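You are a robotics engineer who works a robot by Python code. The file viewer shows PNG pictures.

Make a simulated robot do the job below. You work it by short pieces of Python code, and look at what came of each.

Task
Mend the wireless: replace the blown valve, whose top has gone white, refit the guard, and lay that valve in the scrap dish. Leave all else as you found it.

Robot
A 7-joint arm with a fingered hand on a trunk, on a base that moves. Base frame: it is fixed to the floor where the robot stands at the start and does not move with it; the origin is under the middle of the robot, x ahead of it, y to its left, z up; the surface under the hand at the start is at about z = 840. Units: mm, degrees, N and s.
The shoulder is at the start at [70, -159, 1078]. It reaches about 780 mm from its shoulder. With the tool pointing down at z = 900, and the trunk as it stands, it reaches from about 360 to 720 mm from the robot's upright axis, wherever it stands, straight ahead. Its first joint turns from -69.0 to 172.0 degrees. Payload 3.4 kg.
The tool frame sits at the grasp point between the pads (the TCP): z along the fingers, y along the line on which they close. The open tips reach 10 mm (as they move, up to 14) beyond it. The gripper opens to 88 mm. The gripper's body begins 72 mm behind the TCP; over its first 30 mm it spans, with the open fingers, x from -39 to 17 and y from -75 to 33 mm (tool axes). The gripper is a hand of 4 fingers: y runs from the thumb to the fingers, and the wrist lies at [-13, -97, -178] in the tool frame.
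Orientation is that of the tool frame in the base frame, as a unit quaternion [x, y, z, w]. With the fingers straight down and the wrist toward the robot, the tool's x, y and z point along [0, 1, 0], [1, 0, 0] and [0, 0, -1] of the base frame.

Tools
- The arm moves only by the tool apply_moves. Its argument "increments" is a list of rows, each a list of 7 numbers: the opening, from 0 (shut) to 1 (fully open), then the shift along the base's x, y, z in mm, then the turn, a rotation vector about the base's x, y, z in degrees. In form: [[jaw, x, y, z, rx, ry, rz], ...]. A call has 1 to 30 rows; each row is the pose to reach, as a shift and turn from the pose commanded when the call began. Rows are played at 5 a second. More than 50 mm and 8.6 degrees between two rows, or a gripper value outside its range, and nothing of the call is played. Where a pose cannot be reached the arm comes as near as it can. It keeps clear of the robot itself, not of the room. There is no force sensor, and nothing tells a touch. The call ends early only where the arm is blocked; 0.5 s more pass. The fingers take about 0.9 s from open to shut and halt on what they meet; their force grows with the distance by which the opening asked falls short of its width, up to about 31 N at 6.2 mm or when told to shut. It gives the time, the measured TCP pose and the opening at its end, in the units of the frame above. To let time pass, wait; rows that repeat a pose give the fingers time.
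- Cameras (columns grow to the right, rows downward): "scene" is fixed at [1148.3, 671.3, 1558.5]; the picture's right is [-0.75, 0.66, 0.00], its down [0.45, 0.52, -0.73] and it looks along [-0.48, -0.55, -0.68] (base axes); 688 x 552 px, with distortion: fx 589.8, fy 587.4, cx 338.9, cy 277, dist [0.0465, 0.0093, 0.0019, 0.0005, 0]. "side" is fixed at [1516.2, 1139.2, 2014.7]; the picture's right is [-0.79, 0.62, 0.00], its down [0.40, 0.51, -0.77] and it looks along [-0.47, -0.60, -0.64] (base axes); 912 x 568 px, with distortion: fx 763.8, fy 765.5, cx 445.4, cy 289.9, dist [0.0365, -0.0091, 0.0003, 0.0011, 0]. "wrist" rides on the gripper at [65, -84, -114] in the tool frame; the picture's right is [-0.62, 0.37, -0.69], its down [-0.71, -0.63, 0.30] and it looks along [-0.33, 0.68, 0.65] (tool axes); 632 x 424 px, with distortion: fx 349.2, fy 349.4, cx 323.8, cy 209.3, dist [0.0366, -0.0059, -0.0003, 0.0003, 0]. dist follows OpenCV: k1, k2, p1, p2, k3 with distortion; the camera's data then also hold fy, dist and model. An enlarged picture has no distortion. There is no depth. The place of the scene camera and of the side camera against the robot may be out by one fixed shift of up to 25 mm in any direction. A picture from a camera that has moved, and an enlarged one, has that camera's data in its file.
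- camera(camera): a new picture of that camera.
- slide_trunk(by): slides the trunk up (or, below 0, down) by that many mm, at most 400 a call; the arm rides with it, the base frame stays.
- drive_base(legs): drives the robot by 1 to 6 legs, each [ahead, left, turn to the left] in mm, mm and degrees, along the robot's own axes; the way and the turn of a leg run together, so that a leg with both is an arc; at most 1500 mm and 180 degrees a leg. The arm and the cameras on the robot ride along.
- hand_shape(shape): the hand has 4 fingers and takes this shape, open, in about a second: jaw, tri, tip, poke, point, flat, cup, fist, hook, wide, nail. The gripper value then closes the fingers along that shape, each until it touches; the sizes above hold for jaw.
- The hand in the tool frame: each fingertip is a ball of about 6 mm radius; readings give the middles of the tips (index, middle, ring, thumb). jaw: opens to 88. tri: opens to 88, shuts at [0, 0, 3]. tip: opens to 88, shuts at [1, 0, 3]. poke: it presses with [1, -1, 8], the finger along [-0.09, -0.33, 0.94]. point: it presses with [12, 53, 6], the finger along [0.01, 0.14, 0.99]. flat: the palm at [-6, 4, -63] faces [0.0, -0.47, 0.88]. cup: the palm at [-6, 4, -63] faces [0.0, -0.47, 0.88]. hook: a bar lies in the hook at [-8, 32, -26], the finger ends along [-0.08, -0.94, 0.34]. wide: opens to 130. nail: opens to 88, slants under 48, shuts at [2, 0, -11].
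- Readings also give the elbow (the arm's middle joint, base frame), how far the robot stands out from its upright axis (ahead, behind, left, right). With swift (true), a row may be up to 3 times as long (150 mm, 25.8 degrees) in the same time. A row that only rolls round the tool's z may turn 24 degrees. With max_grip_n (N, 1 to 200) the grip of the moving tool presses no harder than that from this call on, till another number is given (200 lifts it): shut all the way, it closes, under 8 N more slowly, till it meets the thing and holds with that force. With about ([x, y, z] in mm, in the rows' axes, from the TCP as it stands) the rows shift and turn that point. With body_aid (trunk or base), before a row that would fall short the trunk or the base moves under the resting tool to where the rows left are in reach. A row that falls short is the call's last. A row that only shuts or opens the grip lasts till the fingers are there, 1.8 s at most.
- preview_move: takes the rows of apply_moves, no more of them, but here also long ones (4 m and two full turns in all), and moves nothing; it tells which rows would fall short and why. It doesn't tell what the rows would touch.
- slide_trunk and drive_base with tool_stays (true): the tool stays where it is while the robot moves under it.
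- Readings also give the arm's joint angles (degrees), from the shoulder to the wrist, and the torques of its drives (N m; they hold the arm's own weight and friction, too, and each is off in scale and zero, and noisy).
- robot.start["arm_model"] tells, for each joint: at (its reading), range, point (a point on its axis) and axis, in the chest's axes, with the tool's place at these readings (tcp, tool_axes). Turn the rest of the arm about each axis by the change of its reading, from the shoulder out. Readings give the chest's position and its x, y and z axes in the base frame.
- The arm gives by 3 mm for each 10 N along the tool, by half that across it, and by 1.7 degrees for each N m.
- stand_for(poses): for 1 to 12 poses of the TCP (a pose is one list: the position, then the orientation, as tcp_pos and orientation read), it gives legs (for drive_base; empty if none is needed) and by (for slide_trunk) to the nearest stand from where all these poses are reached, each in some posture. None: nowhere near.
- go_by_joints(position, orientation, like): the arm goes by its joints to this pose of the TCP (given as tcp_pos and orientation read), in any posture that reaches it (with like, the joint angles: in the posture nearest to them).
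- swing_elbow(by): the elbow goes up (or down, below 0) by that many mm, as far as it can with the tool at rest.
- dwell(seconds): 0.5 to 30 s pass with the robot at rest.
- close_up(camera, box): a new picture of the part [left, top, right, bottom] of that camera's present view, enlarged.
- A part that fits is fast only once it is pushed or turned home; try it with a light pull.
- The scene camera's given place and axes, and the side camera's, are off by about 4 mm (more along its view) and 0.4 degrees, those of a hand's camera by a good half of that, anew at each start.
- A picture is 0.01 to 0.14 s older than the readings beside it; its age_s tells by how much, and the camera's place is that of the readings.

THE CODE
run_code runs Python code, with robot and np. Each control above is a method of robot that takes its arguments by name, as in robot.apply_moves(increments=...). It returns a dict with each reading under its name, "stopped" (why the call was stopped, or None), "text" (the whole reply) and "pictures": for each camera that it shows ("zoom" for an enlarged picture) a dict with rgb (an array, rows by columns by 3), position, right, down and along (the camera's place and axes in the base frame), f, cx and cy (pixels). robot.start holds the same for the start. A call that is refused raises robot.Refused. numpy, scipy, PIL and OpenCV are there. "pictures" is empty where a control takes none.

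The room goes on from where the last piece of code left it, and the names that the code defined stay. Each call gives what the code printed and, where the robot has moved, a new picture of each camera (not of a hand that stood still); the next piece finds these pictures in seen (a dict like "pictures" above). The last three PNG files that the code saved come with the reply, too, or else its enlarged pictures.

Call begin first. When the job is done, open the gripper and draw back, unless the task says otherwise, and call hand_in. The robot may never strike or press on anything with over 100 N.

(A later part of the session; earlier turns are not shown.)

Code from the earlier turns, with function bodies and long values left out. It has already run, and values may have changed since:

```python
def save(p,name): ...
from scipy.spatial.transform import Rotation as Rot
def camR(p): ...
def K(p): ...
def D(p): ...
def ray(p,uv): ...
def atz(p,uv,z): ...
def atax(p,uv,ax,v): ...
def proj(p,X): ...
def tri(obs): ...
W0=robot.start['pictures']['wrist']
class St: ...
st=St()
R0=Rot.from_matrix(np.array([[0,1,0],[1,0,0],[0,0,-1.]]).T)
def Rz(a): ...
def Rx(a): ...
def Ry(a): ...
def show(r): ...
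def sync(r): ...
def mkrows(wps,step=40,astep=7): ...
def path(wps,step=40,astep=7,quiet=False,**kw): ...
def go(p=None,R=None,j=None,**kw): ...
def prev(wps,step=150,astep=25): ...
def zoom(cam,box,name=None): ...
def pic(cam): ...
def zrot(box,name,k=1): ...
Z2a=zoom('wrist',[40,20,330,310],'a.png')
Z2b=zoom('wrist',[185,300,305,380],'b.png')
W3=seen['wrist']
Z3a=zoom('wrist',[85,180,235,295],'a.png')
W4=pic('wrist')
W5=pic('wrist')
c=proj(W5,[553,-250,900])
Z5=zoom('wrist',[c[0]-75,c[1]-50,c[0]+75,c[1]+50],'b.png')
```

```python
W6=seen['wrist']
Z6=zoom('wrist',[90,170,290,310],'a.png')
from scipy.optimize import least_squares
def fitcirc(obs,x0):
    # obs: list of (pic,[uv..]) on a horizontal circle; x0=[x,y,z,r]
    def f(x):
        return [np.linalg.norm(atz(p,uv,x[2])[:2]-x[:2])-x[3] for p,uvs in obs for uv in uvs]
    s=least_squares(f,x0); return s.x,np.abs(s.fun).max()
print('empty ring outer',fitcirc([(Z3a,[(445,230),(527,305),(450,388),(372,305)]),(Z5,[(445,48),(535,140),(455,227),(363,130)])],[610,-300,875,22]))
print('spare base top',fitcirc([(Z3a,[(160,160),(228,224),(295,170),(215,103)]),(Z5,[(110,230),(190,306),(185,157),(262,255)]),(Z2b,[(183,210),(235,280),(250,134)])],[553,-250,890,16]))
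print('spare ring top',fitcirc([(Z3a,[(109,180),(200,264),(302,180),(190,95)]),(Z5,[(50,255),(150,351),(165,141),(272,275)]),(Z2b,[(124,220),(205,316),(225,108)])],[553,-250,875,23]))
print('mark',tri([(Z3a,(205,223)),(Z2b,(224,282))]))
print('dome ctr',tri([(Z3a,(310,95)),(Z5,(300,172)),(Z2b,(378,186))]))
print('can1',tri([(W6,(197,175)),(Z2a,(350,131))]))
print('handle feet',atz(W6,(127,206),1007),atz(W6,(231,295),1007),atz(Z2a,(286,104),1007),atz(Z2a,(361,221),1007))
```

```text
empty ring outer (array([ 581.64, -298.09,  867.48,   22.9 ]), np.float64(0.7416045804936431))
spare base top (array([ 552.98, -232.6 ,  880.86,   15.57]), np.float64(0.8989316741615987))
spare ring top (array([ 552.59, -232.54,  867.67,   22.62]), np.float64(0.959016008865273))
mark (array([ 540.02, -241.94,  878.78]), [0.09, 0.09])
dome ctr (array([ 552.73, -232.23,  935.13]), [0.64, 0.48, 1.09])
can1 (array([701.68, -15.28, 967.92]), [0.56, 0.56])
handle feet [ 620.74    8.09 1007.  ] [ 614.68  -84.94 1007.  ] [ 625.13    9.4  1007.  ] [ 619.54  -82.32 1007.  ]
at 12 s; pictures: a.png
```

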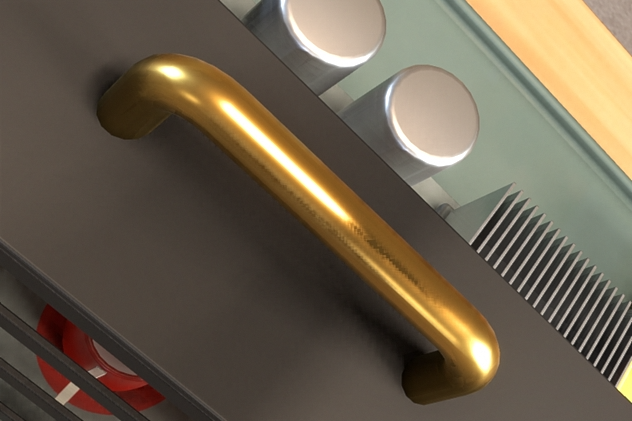

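```python
def atplane(p,uv,P,n):
    o,d=ray(p,uv); return o+d*np.dot(np.array(P)-o,n)/np.dot(d,n)
yaw=-5.3; ex=Rz(yaw).apply([1,0,0]); ey=Rz(yaw).apply([0,1,0]); G=np.array([616.2,-37.2,1007])
print('feet',atz(Z6,(126,111),1007),atz(Z6,(428,378),1007))
for p,uv in [(Z6,(235,118)),(Z6,(420,298)),(Z2a,(325,115)),(Z2a,(365,180))]:
    print(atplane(p,uv,G,ex))
def lineplane(p,a,b):
    o,d1=ray(p,a);_,d2=ray(p,b);n=np.cross(d1,d2);return o,n/np.linalg.norm(n)
o1,n1=lineplane(Z6,(235,118),(420,298));o2,n2=lineplane(Z2a,(325,115),(365,180))
for y in (-10,-60): print(np.linalg.solve(np.array([n1,n2,[0,1,0]]),[n1@o1,n2@o2,y]))
Zs=zoom('scene',[275,120,340,185],'a.png')
prev([([616,-37,1035],Rz(yaw)*R0,None),([616,-37,1170],None,None),([620,-480,1170],Rz(-60)*R0,None),([620,-480,981],None,None)])
```

```text
feet [ 620.21    7.84 1007.  ] [ 613.07  -83.47 1007.  ]
[ 618.99   -7.1  1037.46]
[ 614.    -60.92 1035.73]
[ 618.23  -15.29 1038.6 ]
[ 613.88  -62.25 1039.38]
[ 617.39  -10.   1039.88]
[ 609.9   -60.   1043.63]
would fall short: row 5, 6 (row 5: the arm is stretched; short by 81.0 mm and 10.0 degrees; another posture of the arm reaches the last pose; with body_aid the robot looks for a place from which the rows are in reach)
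fingertips at the last pose, as now bent (base frame): [[647.0, -519.0, 979.0], [636.0, -527.0, 978.0], [624.0, -534.0, 981.0], [594.0, -436.0, 980.0]]
at 12 s; pictures: scene, wrist, side, a.png
```

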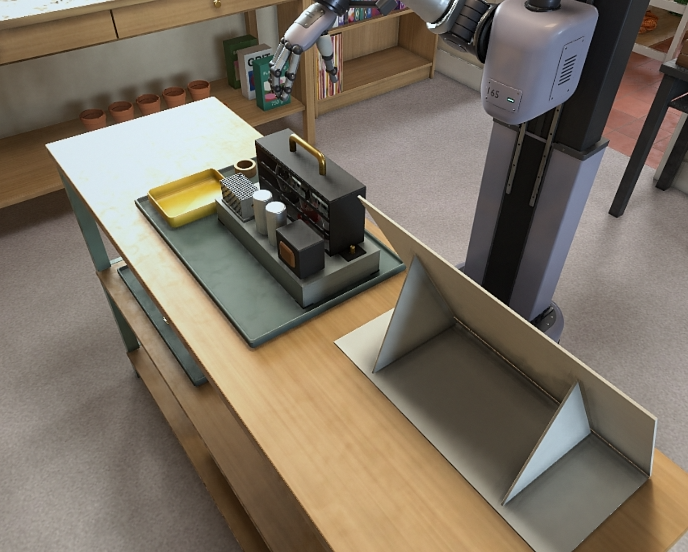

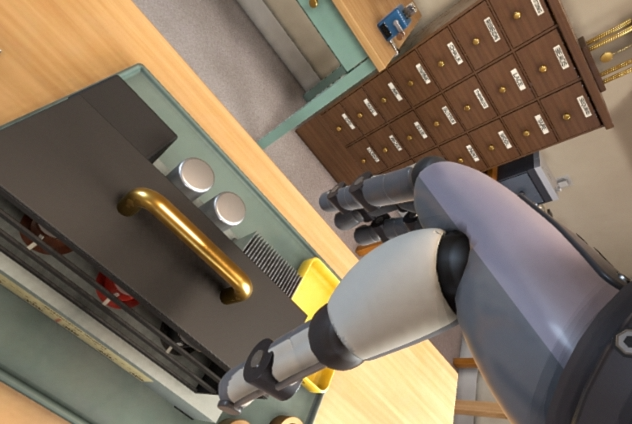

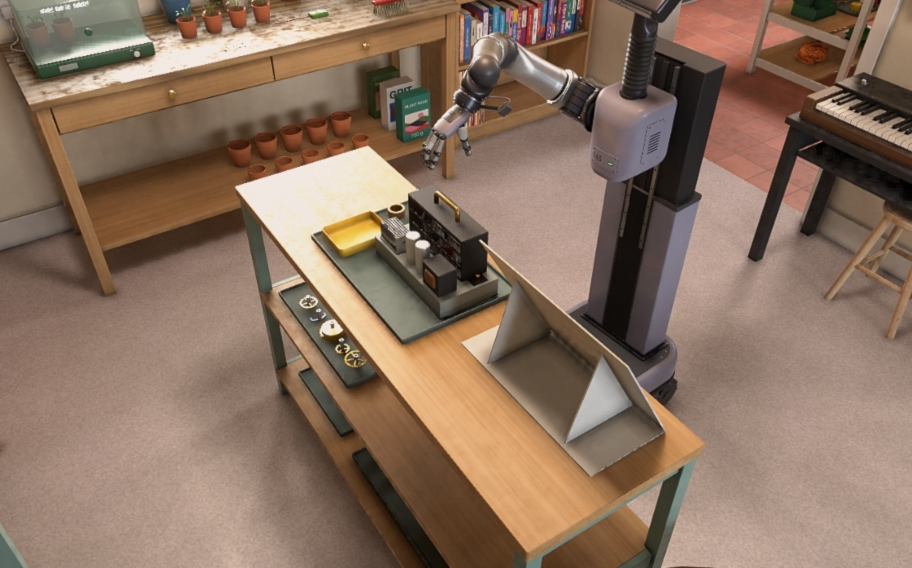

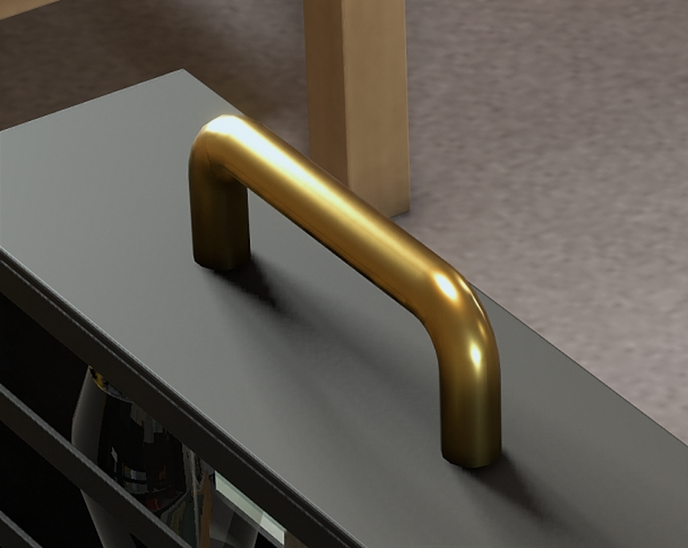

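```python
r=robot.slide_trunk(by=100,tool_stays=True); show(r); print(r['text']); sync(r)
st.R=Rz(-5)*R0
for P,a in [([600,-470],-50),([580,-480],-60)]:
  prev([([616,-37,1035],Rz(yaw)*R0,None),([616,-37,1170],None,None),([590,-300,1170],Rz(-30)*R0,None),(P+[1130],Rz(a)*R0,None),(P+[979],None,None)])
```

```text
t 13.7 pos [590.9, -58.8, 1128.9] rv [-0.08  0.24 -5.03] open 87.3 stop None 
   q [122.1, 30.3, 69.5, 87.6, 84.8, 69.6, -116.6] elbow [289.1, -275.1, 1303.2] 
   tq [8.29, -0.24, 5.5, -2.51, -0.12, -0.22, 0.06]
t: 13.7
tcp_pos: [590.9, -58.8, 1128.9]
orientation: [0.737, 0.675, -0.002, -0.001]
opening: 87.3
shape: jaw
fingertips: [[5.0, 48.5, 2.1], [-8.9, 50.4, 3.9], [-22.5, 50.1, -0.2], [-0.7, -49.7, 0.8]]
joint angles: [122.1, 30.3, 69.5, 87.6, 84.8, 69.6, -116.6]
joint torques: [8.29, -0.24, 5.5, -2.51, -0.12, -0.22, 0.06]
elbow: [289.1, -275.1, 1303.2]
trunk travel left (down, up): [-800.0, 40.0]
robot x, y, heading: [0.9, 1.7, -0.0]
stands out: [654.0, 225.0, 226.0, 351.0]
chest position: [1.8, -0.3, 1175.1]
chest axes: [[1.0, 0.0, -0.0009], [0.0, 1.0, 0.001], [0.0009, -0.001, 1.0]]
every row is in reach
fingertips at the last pose, as now bent (base frame): [[634.0, -505.0, 978.0], [624.0, -514.0, 977.0], [613.0, -523.0, 980.0], [566.0, -432.0, 979.0]]
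every row is in reach
fingertips at the last pose, as now bent (base frame): [[607.0, -520.0, 978.0], [596.0, -528.0, 977.0], [584.0, -535.0, 980.0], [554.0, -437.0, 979.0]]
at 14 s; pictures: scene, wrist, side
```

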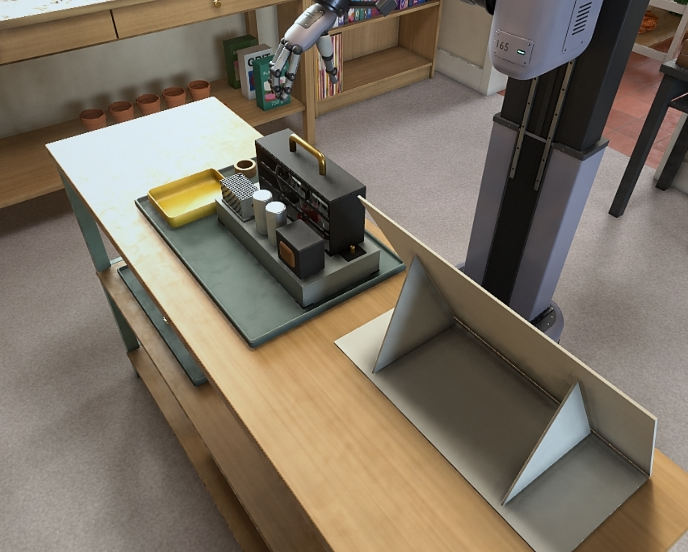

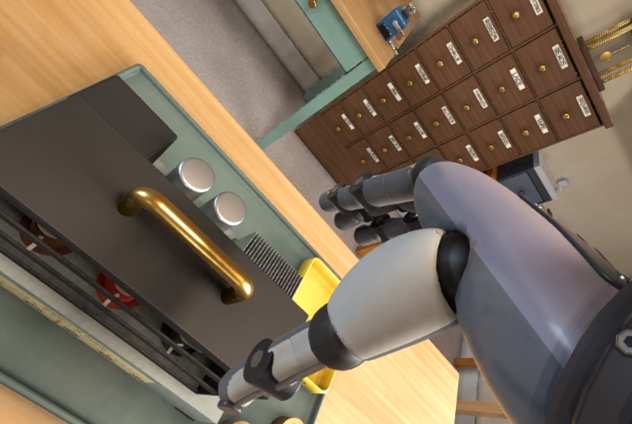

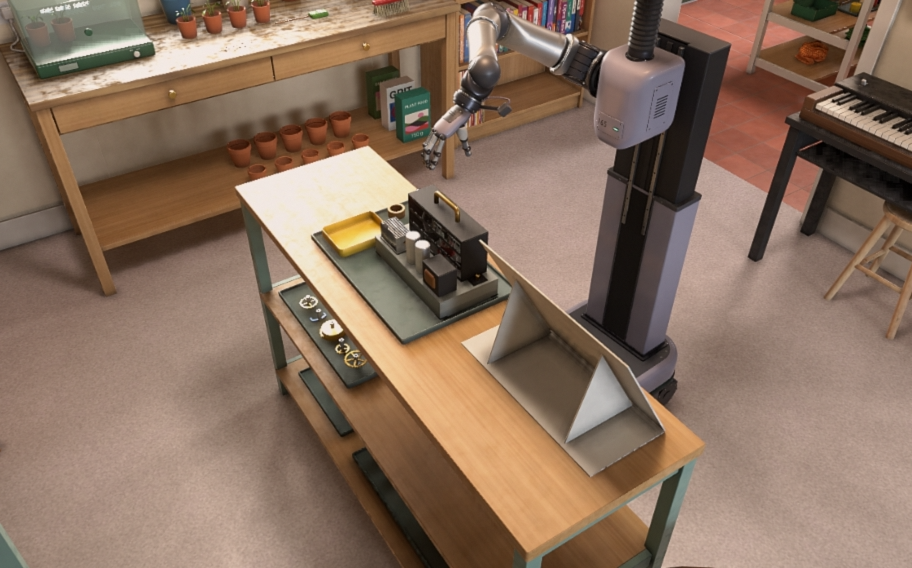

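```python
st.pos=np.array([589.5,-59.2,1129.5])
REF={}
for n,(c,b) in dict(s_all=('scene',[205,120,395,310]),s_peg=('scene',[310,215,390,280]),d_all=('side',[370,180,510,320]),d_peg=('side',[440,250,510,300])).items():
    REF[n]=(c,b,zoom(c,b))
gyaw=-5.0
PG=np.array([616.4,-37.5,1033])+Rz(gyaw).apply([0,3,0])
r=go(PG+[0,0,50],Rz(gyaw)*R0,0.55)
W7=pic('wrist')
r=go(PG,step=15)
```

```text
t 14.6 pos [617.9, -34.3, 1083.9] rv [-0.08  0.24 -5.03] open 45.8 stop None 
   q [116.1, 23.6, 67.6, 80.4, 82.2, 64.9, -114.9] elbow [314.9, -245.5, 1285.7] 
   tq [8.53, 0.3, 4.77, -2.14, -0.24, -0.38, 0.14]
t 15.9 pos [618.2, -35.4, 1033.7] rv [-0.08  0.24 -5.03] open 48.0 stop None 
   q [112.4, 23.8, 64.4, 83.0, 77.2, 60.5, -109.6] elbow [322.4, -246.0, 1263.3] 
   tq [8.59, -0.39, 5.05, -1.98, -0.21, -0.33, 0.13]
at 16 s; pictures: scene, wrist, side, 042_zoom.png, 043_zoom.png, 044_zoom.png
```

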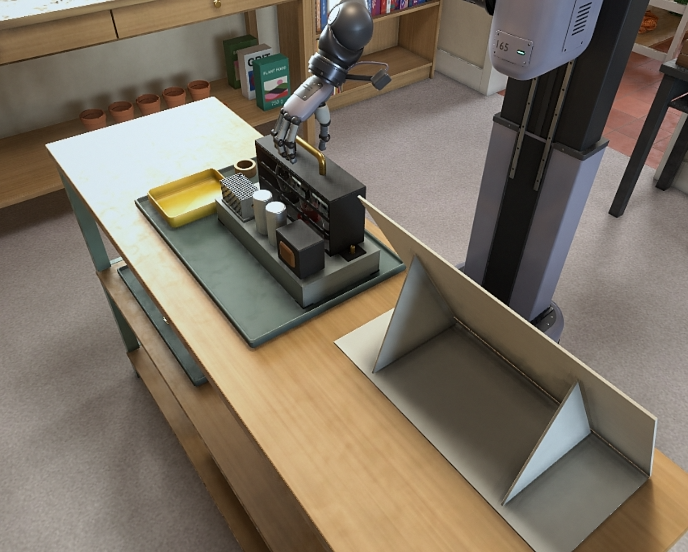

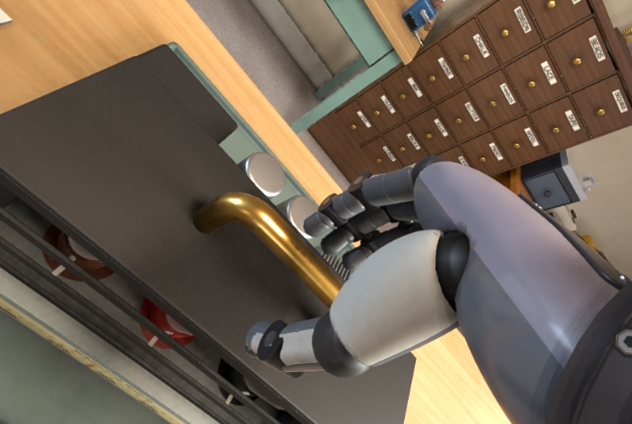

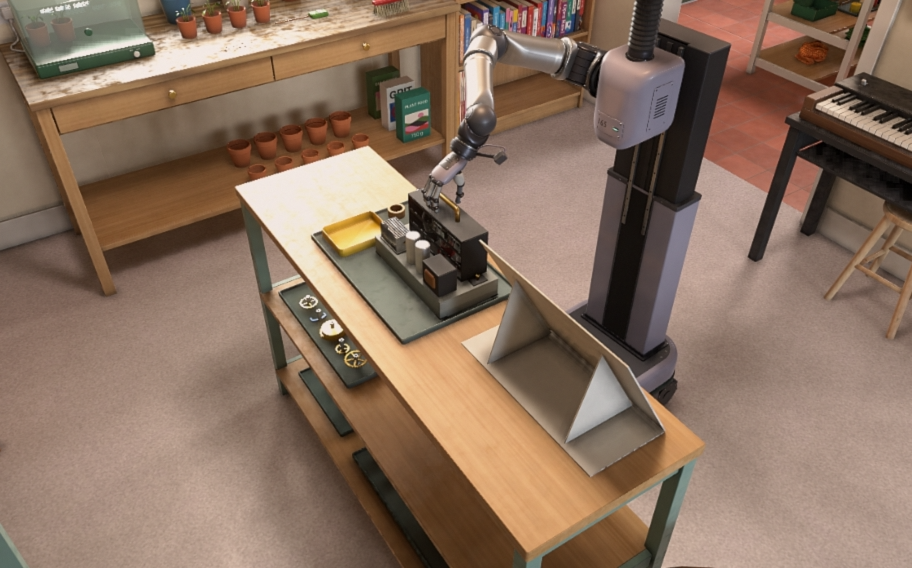

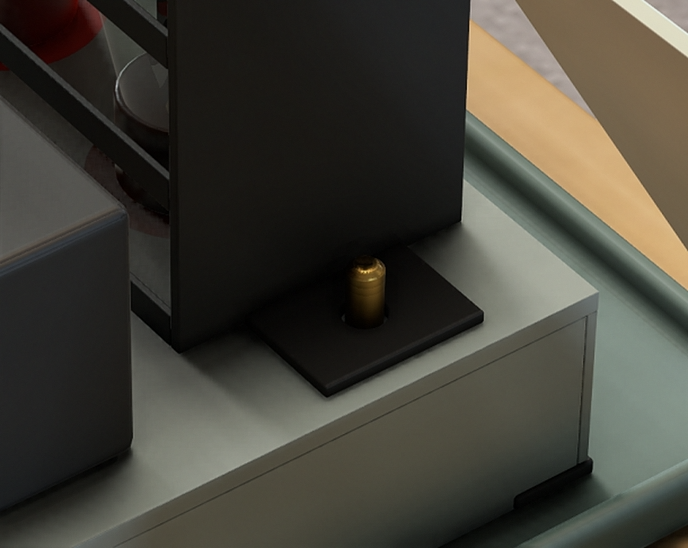

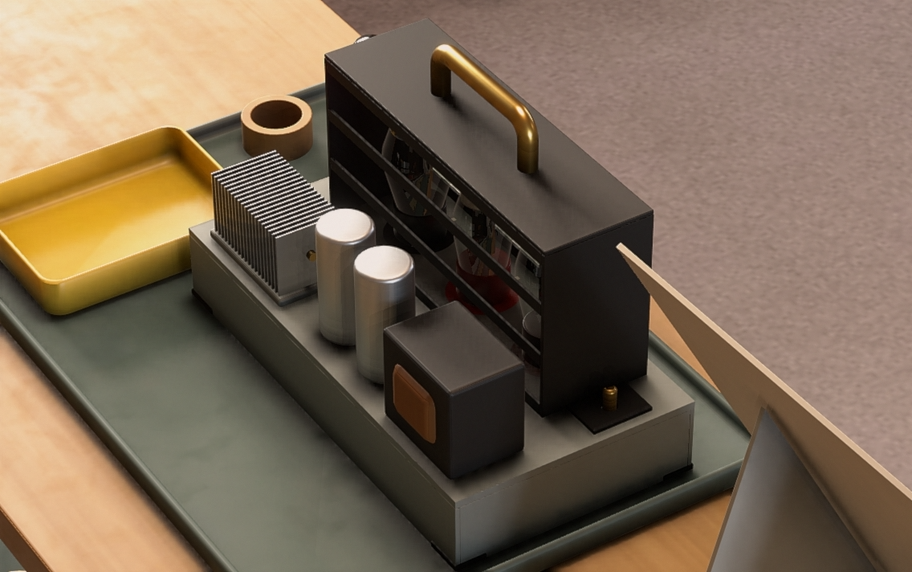

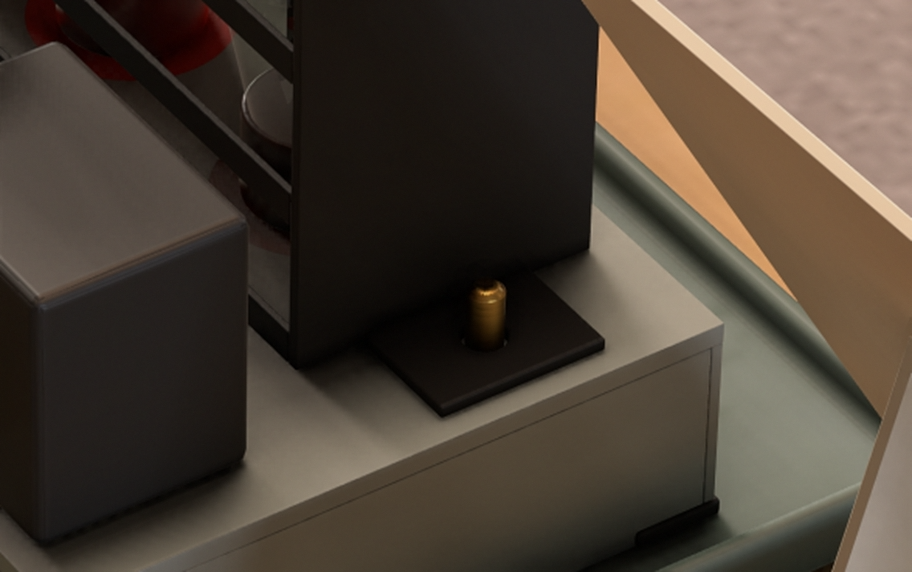

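```python
W8=seen['wrist']; print(st.last['fingertips'])
r=go(j=0.25); print(r['fingertips'])
r=go(j=0.0,max_grip_n=25); print(r['fingertips'])
Zg=zoom('scene',[265,100,355,180],'a.png'); Zgw=zoom('wrist',[180,160,400,340],'b.png'); zoom('scene',REF['s_peg'][1],'c.png');
```

```text
[[4.6, 29.3, 3.4], [-9.2, 29.9, 2.6], [-23.2, 31.2, 0.4], [-0.2, -31.3, 2.8]]
t 17.3 pos [618.2, -35.6, 1033.8] rv [-0.08  0.24 -5.03] open 21.1 stop None 
   q [112.4, 23.8, 64.4, 82.9, 77.3, 60.5, -109.7] elbow [322.4, -246.0, 1263.3] 
   tq [8.9, 0.02, 5.16, -2.11, -0.16, -0.26, 0.08]
[[4.8, 16.2, 3.4], [-8.5, 17.0, 3.1], [-23.0, 16.3, -0.4], [-0.3, -16.4, 2.7]]
t 19.4 pos [616.7, -34.6, 1033.1] rv [ 0.08  0.08 -4.94] open 0.4 stop None 
   q [112.5, 24.0, 64.4, 83.3, 77.3, 60.5, -109.7] elbow [319.4, -248.1, 1266.1] 
   tq [10.41, 0.44, 6.32, -2.68, -0.38, -0.2, 0.11]
[[5.1, 3.8, 2.4], [-9.0, -0.2, 0.3], [-23.6, 3.1, 0.3], [0.5, -1.2, 0.0]]
at 19 s; pictures: scene, wrist, side, a.png, b.png, c.png
```

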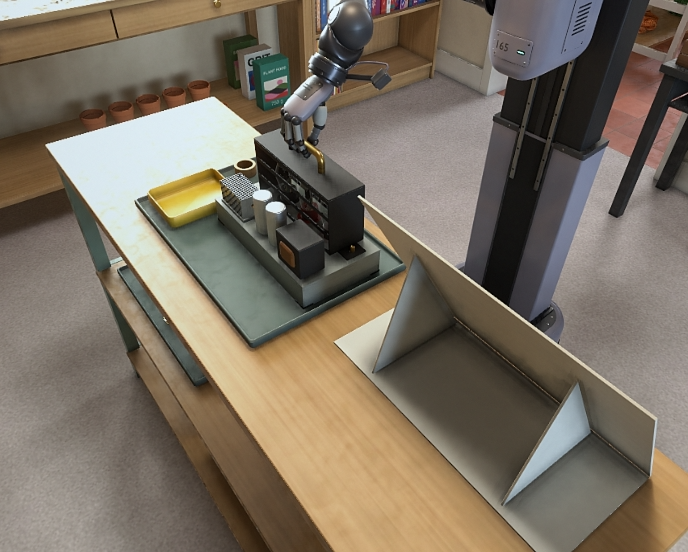

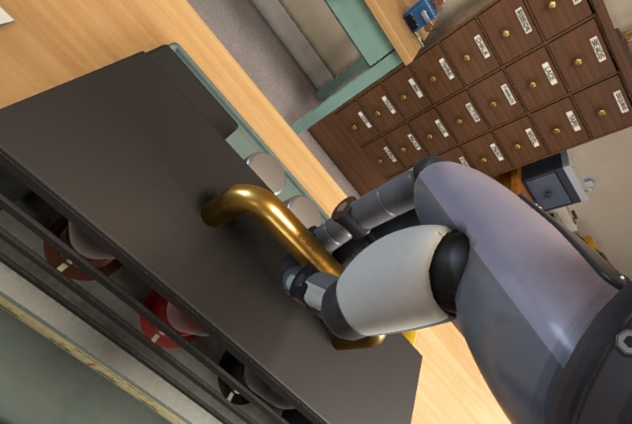

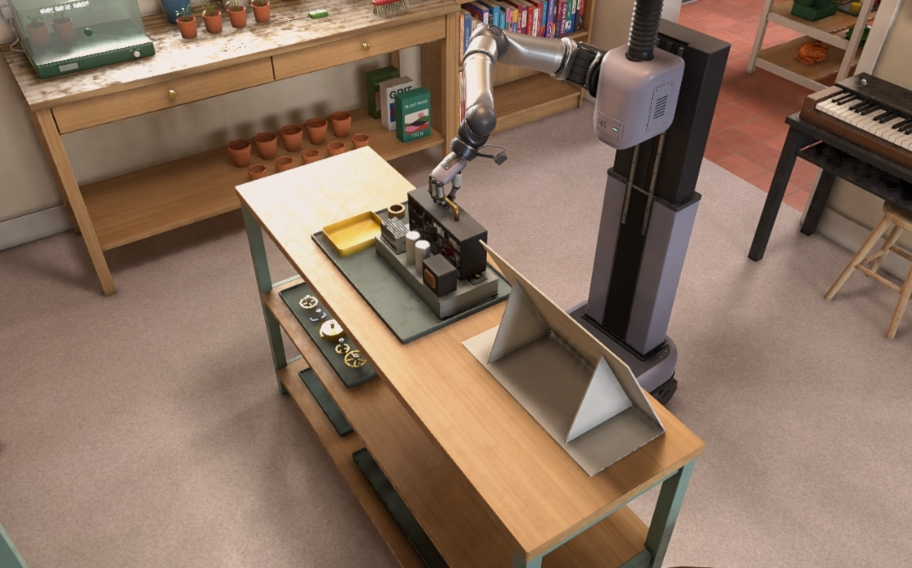

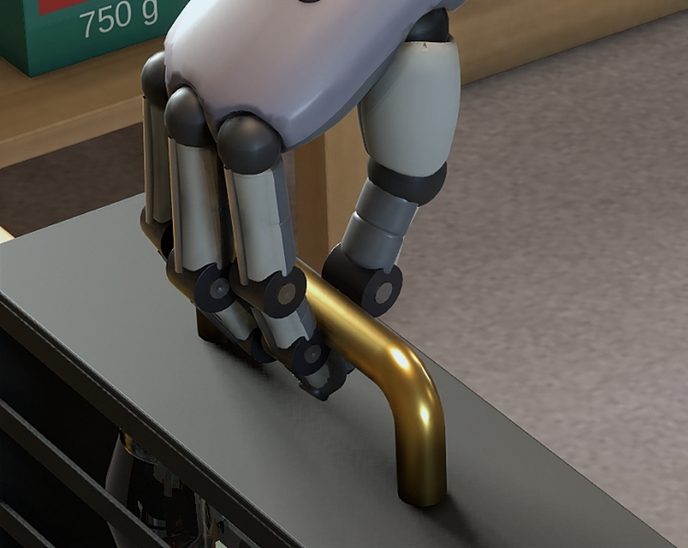

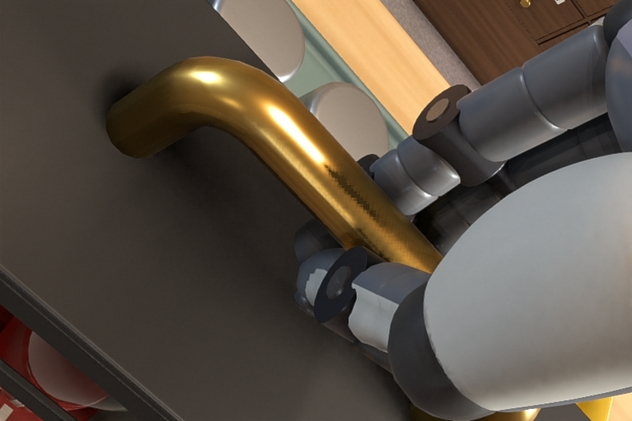

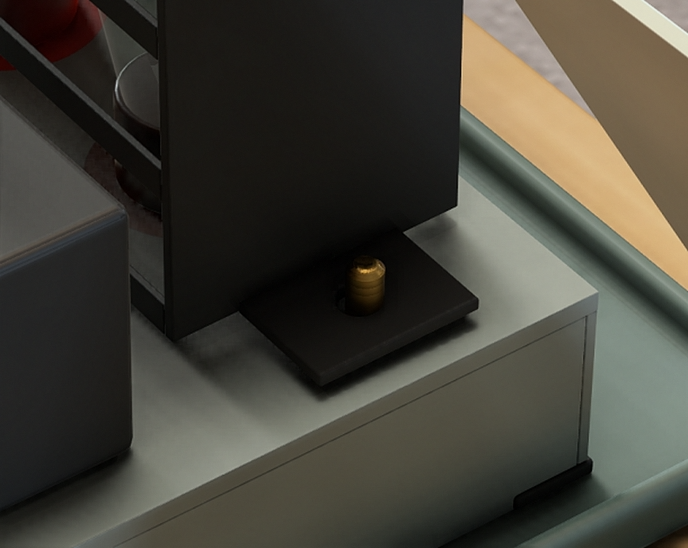

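```python
W9=seen['wrist']
r=go(PG+[0,0,20],step=4); print(r['fingertips'])
zoom('scene',REF['s_peg'][1],'a.png'); zoom('side',REF['d_all'][1],'b.png');
```

```text
t 21.6 pos [617.6, -34.8, 1054.7] rv [ 0.08  0.08 -4.94] open 0.0 stop None 
   q [114.2, 23.9, 65.4, 82.6, 79.4, 62.1, -111.5] elbow [316.6, -247.9, 1272.1] 
   tq [9.67, -0.25, 6.14, -2.57, -0.41, -0.42, 0.13]
[[5.6, 4.2, 3.1], [-10.2, -1.5, -0.2], [-23.1, 1.3, -1.1], [0.5, -1.2, 0.0]]
at 22 s; pictures: scene, wrist, side, a.png, b.png
```

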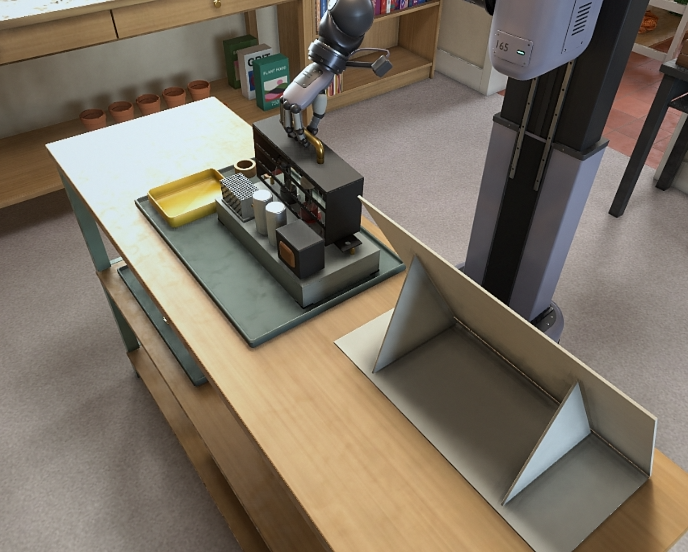

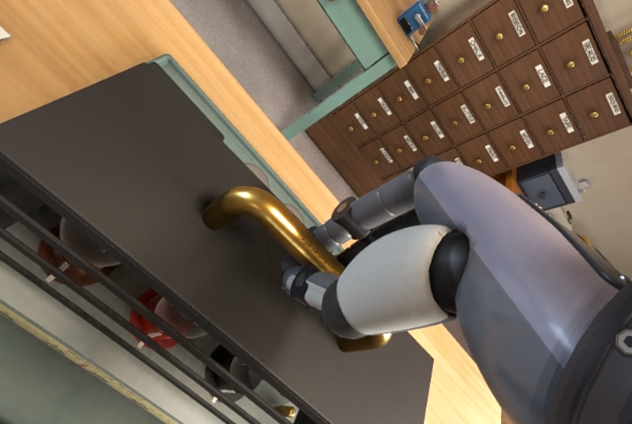

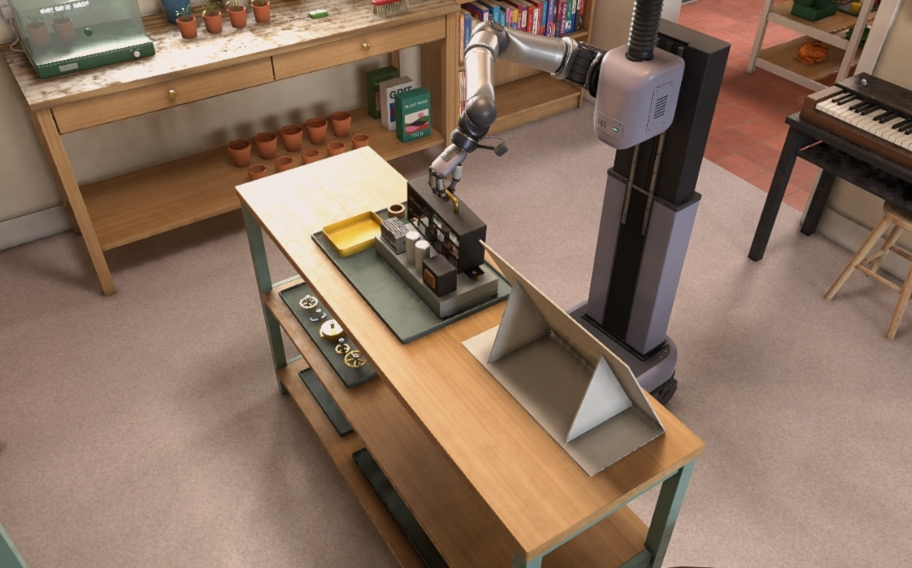

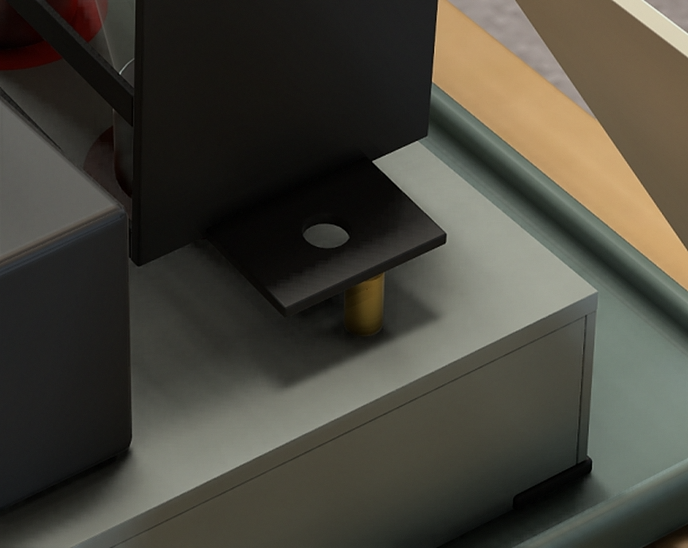

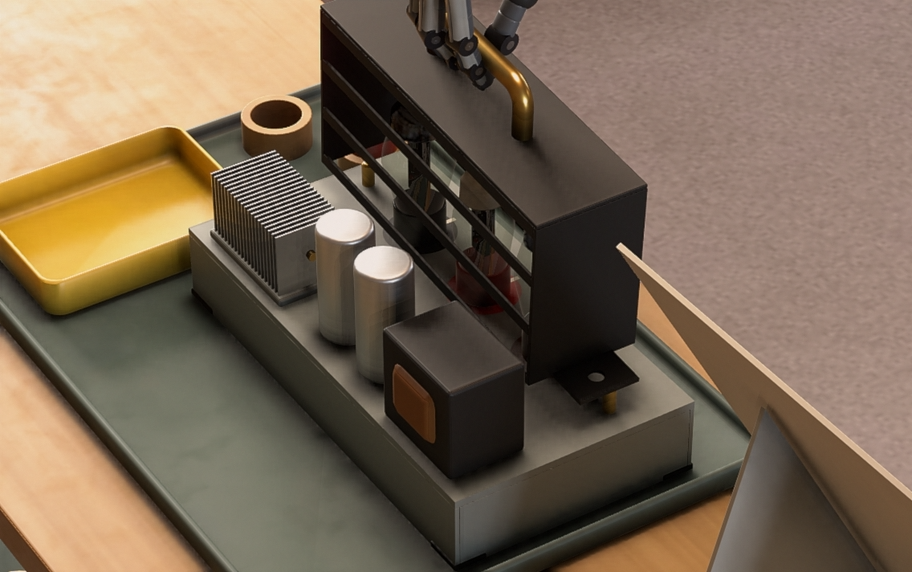

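```python
W10=seen['wrist']
C0=np.array([616.4,-37.4,894.]); RC=Rz(-5.1)
def L2W(l,pose=np.zeros(6)):
    l=np.array(l,float); h=np.array([0,0,144.])
    return C0+RC.apply(Rot.from_rotvec(pose[3:],degrees=True).apply(l-h)+h+pose[:3])
def fitdiff(obs):
    def f(x):
        out=[]
        for pb,pa,l,ub,ua in obs:
            out+=list(((proj(pa,L2W(l,x))-proj(pb,L2W(l)))-(np.array(ua)-np.array(ub)))*np.linalg.norm(pa['position']-C0)/pa['f'])
        return out
    s=least_squares(f,np.zeros(6)); return s.x,np.round(s.fun,1)
d=REF['d_all'][2]; s=REF['s_peg'][2]
obs=[(d,d,(36,-116,113),(325,53),(321,4)),(d,d,(36,116,113),(548,252),(538,226)),(d,d,(-36,116,113),(653,211),(647,185)),(d,d,(36,116,0),(543,415),(528,385)),(d,d,(-36,116,0),(647,375),(637,343)),
(s,s,(36,116,0),(179,352),(138,265)),(s,s,(-36,116,0),(461,221),(428,135)),(s,s,(19,144,0),(327,397),(289,317)),(s,s,(-19,144,0),(483,320),(445,243)),(W8,W10,(36,116,113),(168,44),(157,62))]
x,res=fitdiff(obs);print(x,res)
for l in [(0,130,0),(0,-130,0),(0,0,0)]: print(l,RC.inv().apply(L2W(l,x)-L2W(l)))
```

```text
[-0.58  0.48 23.32 -5.73 -0.59  1.2 ] [-1.5 -1.4  6.9  2.3  3.8  2.3  2.2 -0.7 -1.6  0.5  1.5  0.4 -1.   0.5  1.   0.6  0.5  0.1  6.5  0. ]
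(0, 130, 0) [ -1.59 -14.56  11.05]
(0, -130, 0) [  3.72 -13.2   37.05]
(0, 0, 0) [  1.07 -13.88  24.05]
at 22 s; pictures: none, as the robot has not moved
```

```python
r=go(PG+[0,3,45],Rx(3)*Rz(gyaw)*R0,step=5); print(r['fingertips'])
zoom('scene',[235,90,395,270],'a.png'); zoom('side',[385,150,515,300],'b.png');
```

```text
t 23.4 pos [615.8, -30.5, 1079.3] rv [ 2.84  0.24 -5.03] open 0.0 stop None 
   q [115.8, 25.0, 67.5, 82.1, 82.5, 62.6, -113.2] elbow [315.3, -256.1, 1277.3] 
   tq [10.19, 0.27, 6.4, -2.41, -0.35, -0.56, 0.15]
[[6.1, 3.1, 2.5], [-7.4, -2.0, 0.2], [-22.7, 1.1, -0.2], [1.8, -2.0, 0.6]]
at 23 s; pictures: scene, wrist, side, a.png, b.png
```

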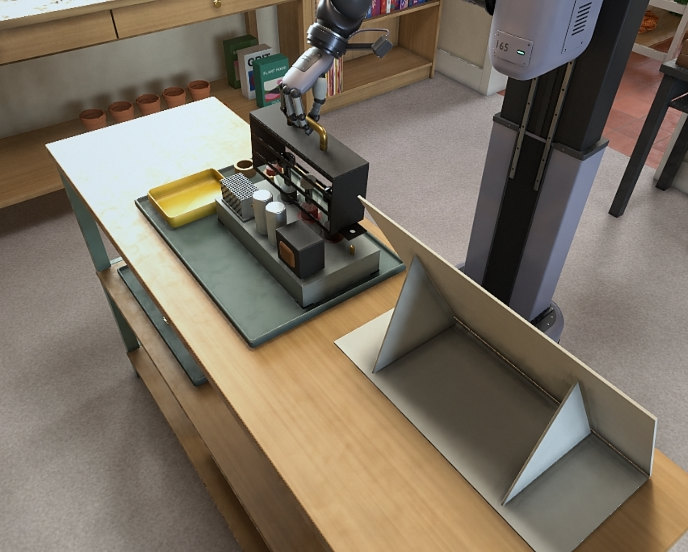

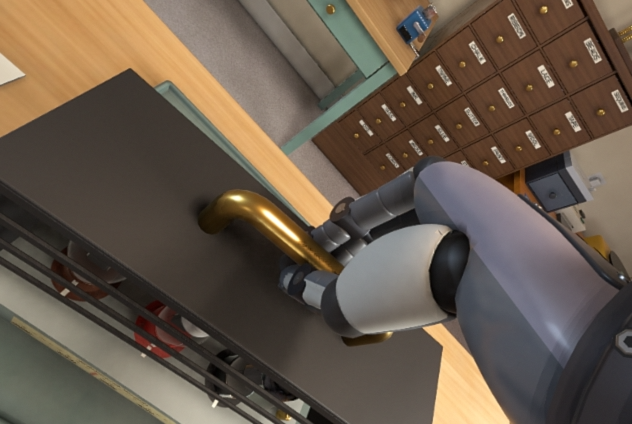

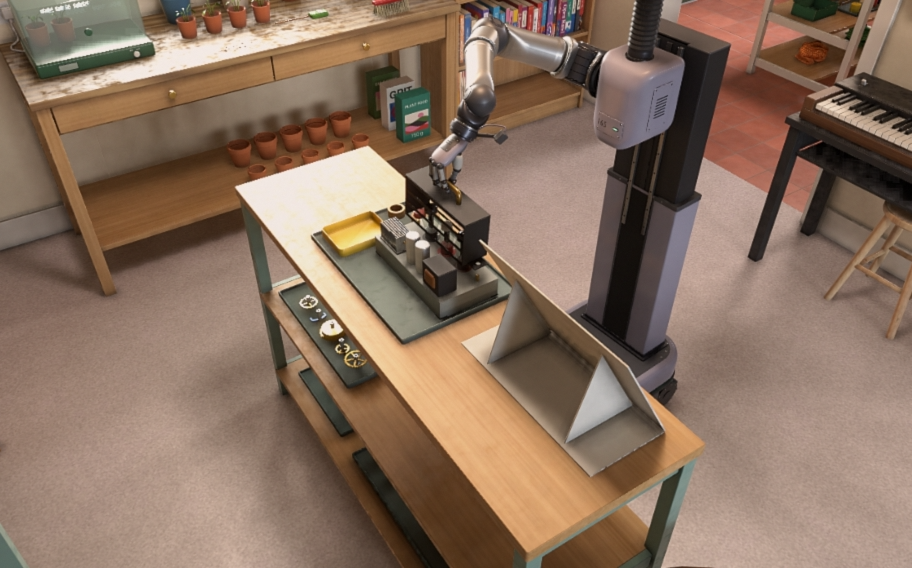

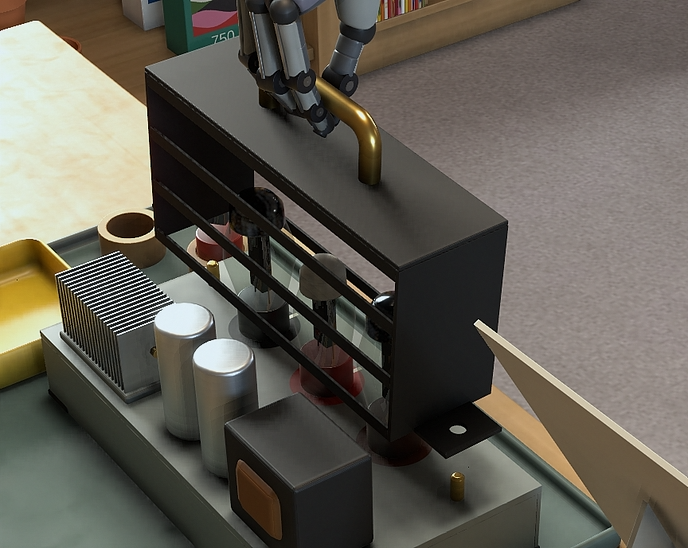

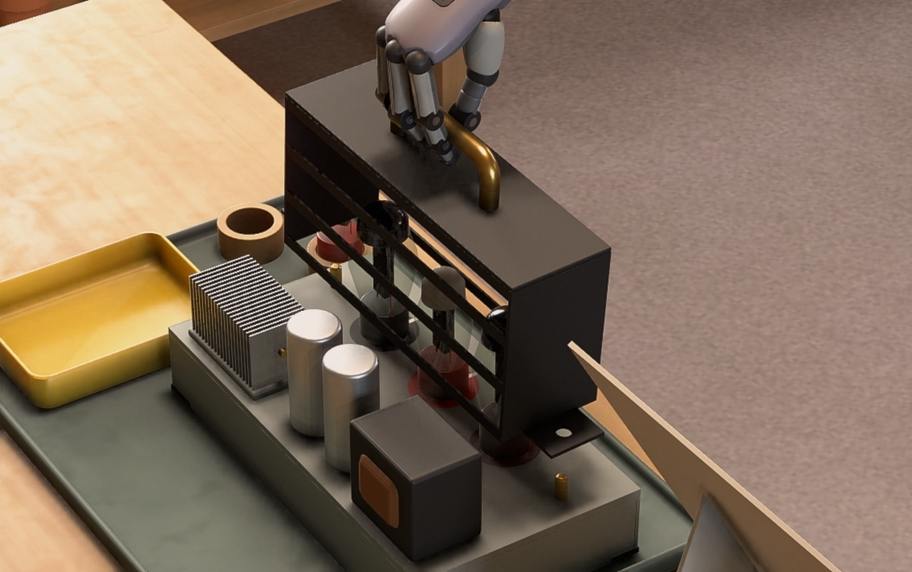

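```python
Za=zoom('scene',[235,90,395,270]); Zb=zoom('side',[385,150,515,300])
OFF={'scene':np.zeros(3),'side':np.zeros(3)}
def fx(p,c): q=dict(p); q['position']=np.array(p['position'])+OFF[c]; return q
cal=[('side',d,(36,-116,113),(325,53)),('side',d,(-36,-116,113),(430,19)),('side',d,(36,116,113),(548,252)),('side',d,(-36,116,113),(653,211)),('side',d,(36,116,0),(543,415)),('side',d,(-36,116,0),(647,375)),
('scene',s,(36,116,0),(179,352)),('scene',s,(-36,116,0),(461,221)),('scene',Zs,(-36,-116,113),(184,69)),('scene',Zs,(0,46,113),(471,455)),('scene',Zs,(0,-46,113),(221,258))]
for c in OFF:
    def f(x):
        OFF[c]=x; return np.concatenate([(proj(fx(p,c),L2W(l))-uv)*np.linalg.norm(p['position']-C0)/p['f'] for cc,p,l,uv in cal if cc==c]+[x*0.05])
    so=least_squares(f,np.zeros(3)); OFF[c]=so.x; print(c,so.x,np.round(so.fun,1))
def fitg(obs,x0=np.zeros(6)):
    def f(x): return np.concatenate([(proj(p,L2W(l,x))-uv)*np.linalg.norm(p['position']-L2W(l,x))/p['f'] for p,l,uv in obs])
    so=least_squares(f,x0); x=so.x; print('pose',x,'res',np.round(so.fun,1))
    for l in [(0,130,0),(0,-130,0),(0,0,0)]: print(l,RC.inv().apply(L2W(l,x)-L2W(l)))
    return x
A=fx(Za,'scene');B=fx(Zb,'side')
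x=fitg([(A,(36,-116,113),(146,69)),(A,(36,116,113),(400,271)),(A,(-36,116,113),(508,220)),(A,(36,116,0),(388,441)),(A,(-36,116,0),(492,393)),(A,(36,-116,0),(156,236)),
(B,(36,-116,113),(286,93)),(B,(36,116,113),(513,288)),(B,(-36,116,113),(611,248)),(B,(36,116,0),(502,439)),(B,(-36,116,0),(597,400)),(seen['wrist'],(36,116,113),(130,69)),(seen['wrist'],(36,-116,113),(443,347))])
```

```text
scene [ -4.34 -22.77 -10.04] [-0.1 -0.   0.3 -0.8 -0.1  0.2  0.4  0.7 -0.6 -0.1 -0.2 -1.1 -0.5]
side [  9.1  -19.43  -7.07] [-0.   1.1 -0.6 -0.  -1.3  0.7  1.3 -0.3  0.   0.3  0.6 -1.8  0.5 -1.  -0.4]
pose [ 0.82  3.93 50.13 -3.19 -0.76  2.47] res [-1.4 -0.5 -1.4 -1.2 -0.1  0.5  0.9  0.  -0.2 -0.8 -0.3 -0.1  0.8 -0.2 -0.7  0.4  0.7  0.1 -0.9  1.  -0.1 -0.6 -1.4 -0.3 -1.1  0.5]
(0, 130, 0) [-2.64 -4.37 43.09]
(0, -130, 0) [ 8.45 -3.73 57.64]
(0, 0, 0) [ 2.91 -4.05 50.37]
at 23 s; pictures: 063_zoom.png, 064_zoom.png
```

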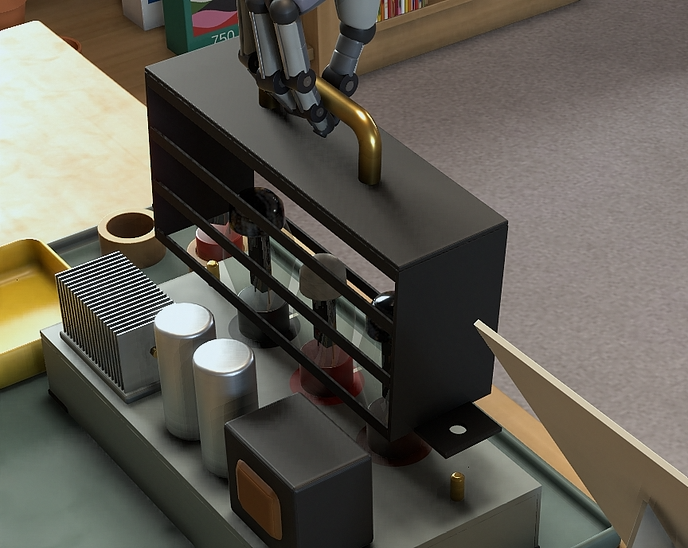

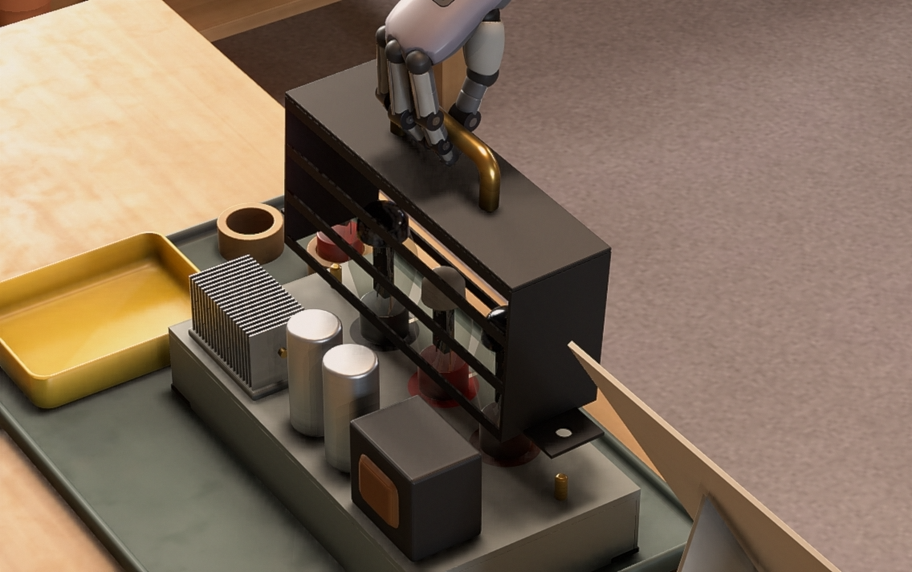

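```python
r=path([(PG+[-2,3,52],Rx(3.5)*Rz(gyaw-2.5)*R0,None),(PG+[-2,3,135],None,None)],step=6,astep=1.5); print(r['fingertips'])
Za=zoom('scene',[225,50,405,270],'a.png')
```

```text
t 27.2 pos [613.6, -31.8, 1168.9] rv [ 3.49  0.08 -7.63] open 0.0 stop None 
   q [122.5, 22.4, 71.9, 74.0, 90.4, 71.4, -119.5] elbow [303.3, -239.0, 1313.0] 
   tq [9.55, 0.05, 5.87, -2.96, -0.35, -0.54, 0.13]
[[5.1, 2.9, 2.4], [-9.6, -4.3, -1.1], [-23.9, 1.7, 0.2], [0.5, -1.5, 1.2]]
at 27 s; pictures: scene, wrist, side, a.png
```

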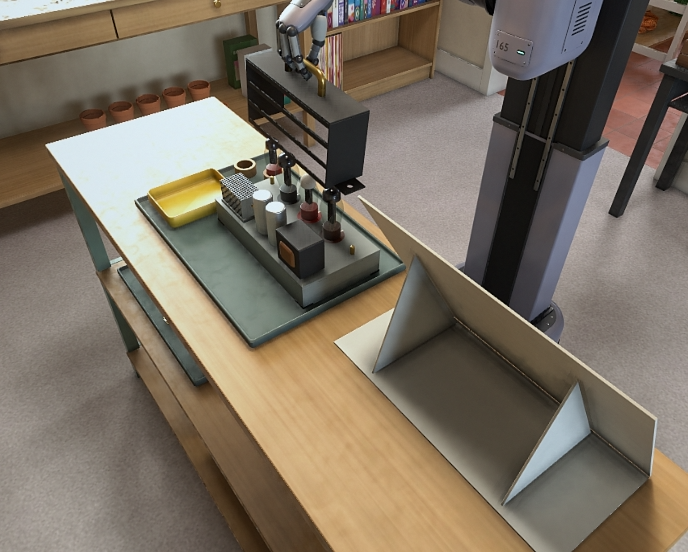

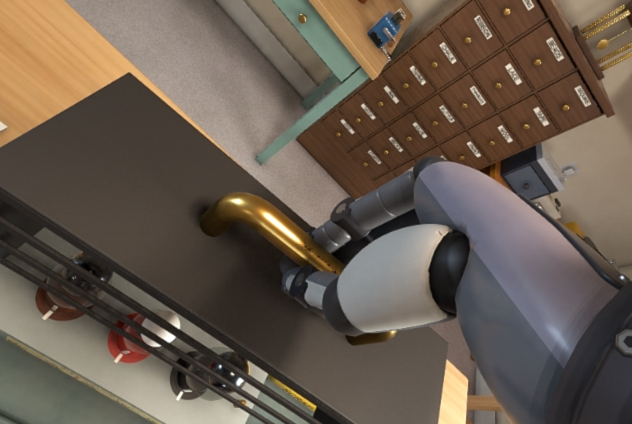

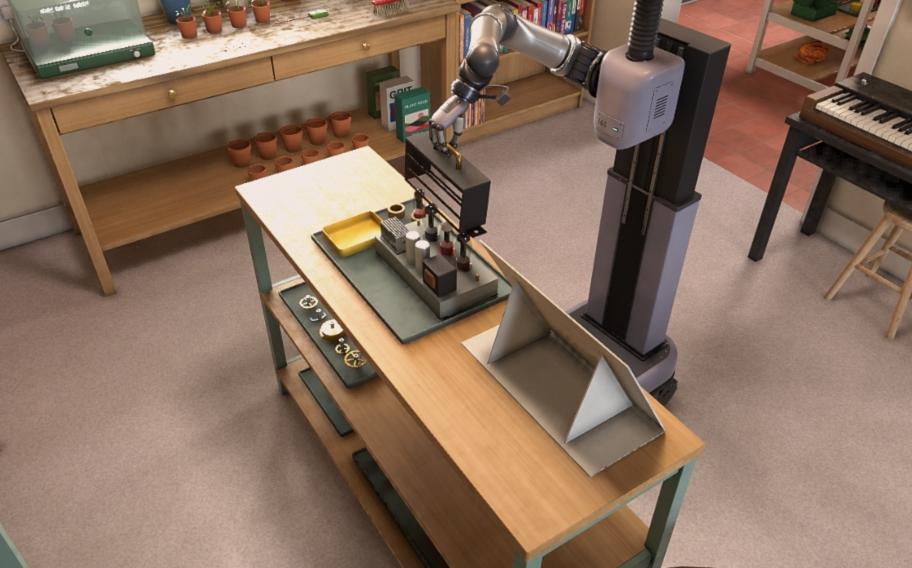

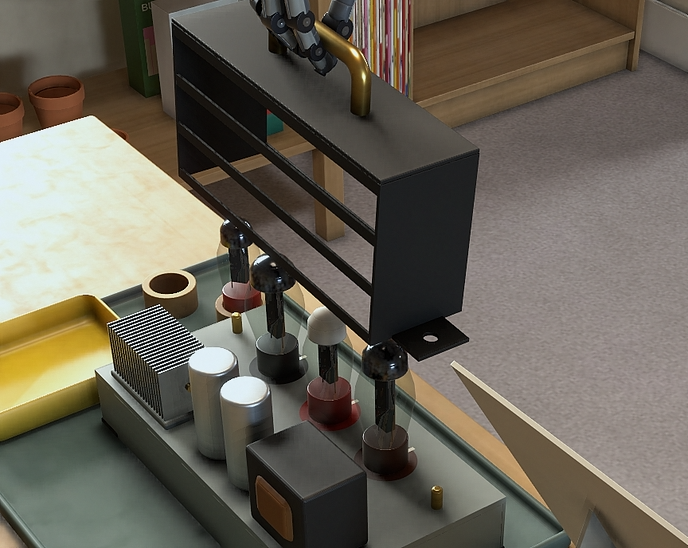

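```python
from scipy.spatial.transform import Slerp
def smooth(p,R=None,n=25,j=None,**kw):
    R=st.R if R is None else R; p=np.array(p,float); sl=Slerp([0,1],Rot.concatenate([st.R,R]))
    ss=(1-np.cos(np.linspace(0,np.pi,n+1)[1:]))/2
    return path([(st.pos+(p-st.pos)*a,sl(min(a,1)),j) for a in ss],step=49,astep=8.5,**kw)
RP=Rz(-58)*Rx(3.5)*R0
r=smooth([590,-300,1172],Rz(-30)*Rx(3.5)*R0,n=24)
r=smooth([595,-490,1135],RP,n=22); print(r['fingertips'])
```

```text
t 32.6 pos [589.9, -301.1, 1172.3] rv [  3.28  -0.98 -29.99] open 0.0 stop None 
   q [129.4, 53.2, 64.7, 81.4, 82.5, 76.6, -123.1] elbow [223.4, -365.1, 1285.7] 
   tq [8.01, -2.6, 6.47, -1.89, -0.35, -0.69, 0.16]
t 37.4 pos [595.6, -491.2, 1135.4] rv [  3.47  -1.44 -57.79] open 0.0 stop None 
   q [122.2, 52.5, 58.6, 51.3, 80.0, 73.2, -124.1] elbow [238.0, -366.1, 1264.4] 
   tq [8.27, -4.0, 5.1, -2.12, -0.31, -0.7, 0.05]
[[4.9, 2.6, 2.5], [-9.6, -4.3, -1.1], [-23.1, 0.2, 0.2], [0.5, -1.5, 1.2]]
at 37 s; pictures: scene, wrist, side
```

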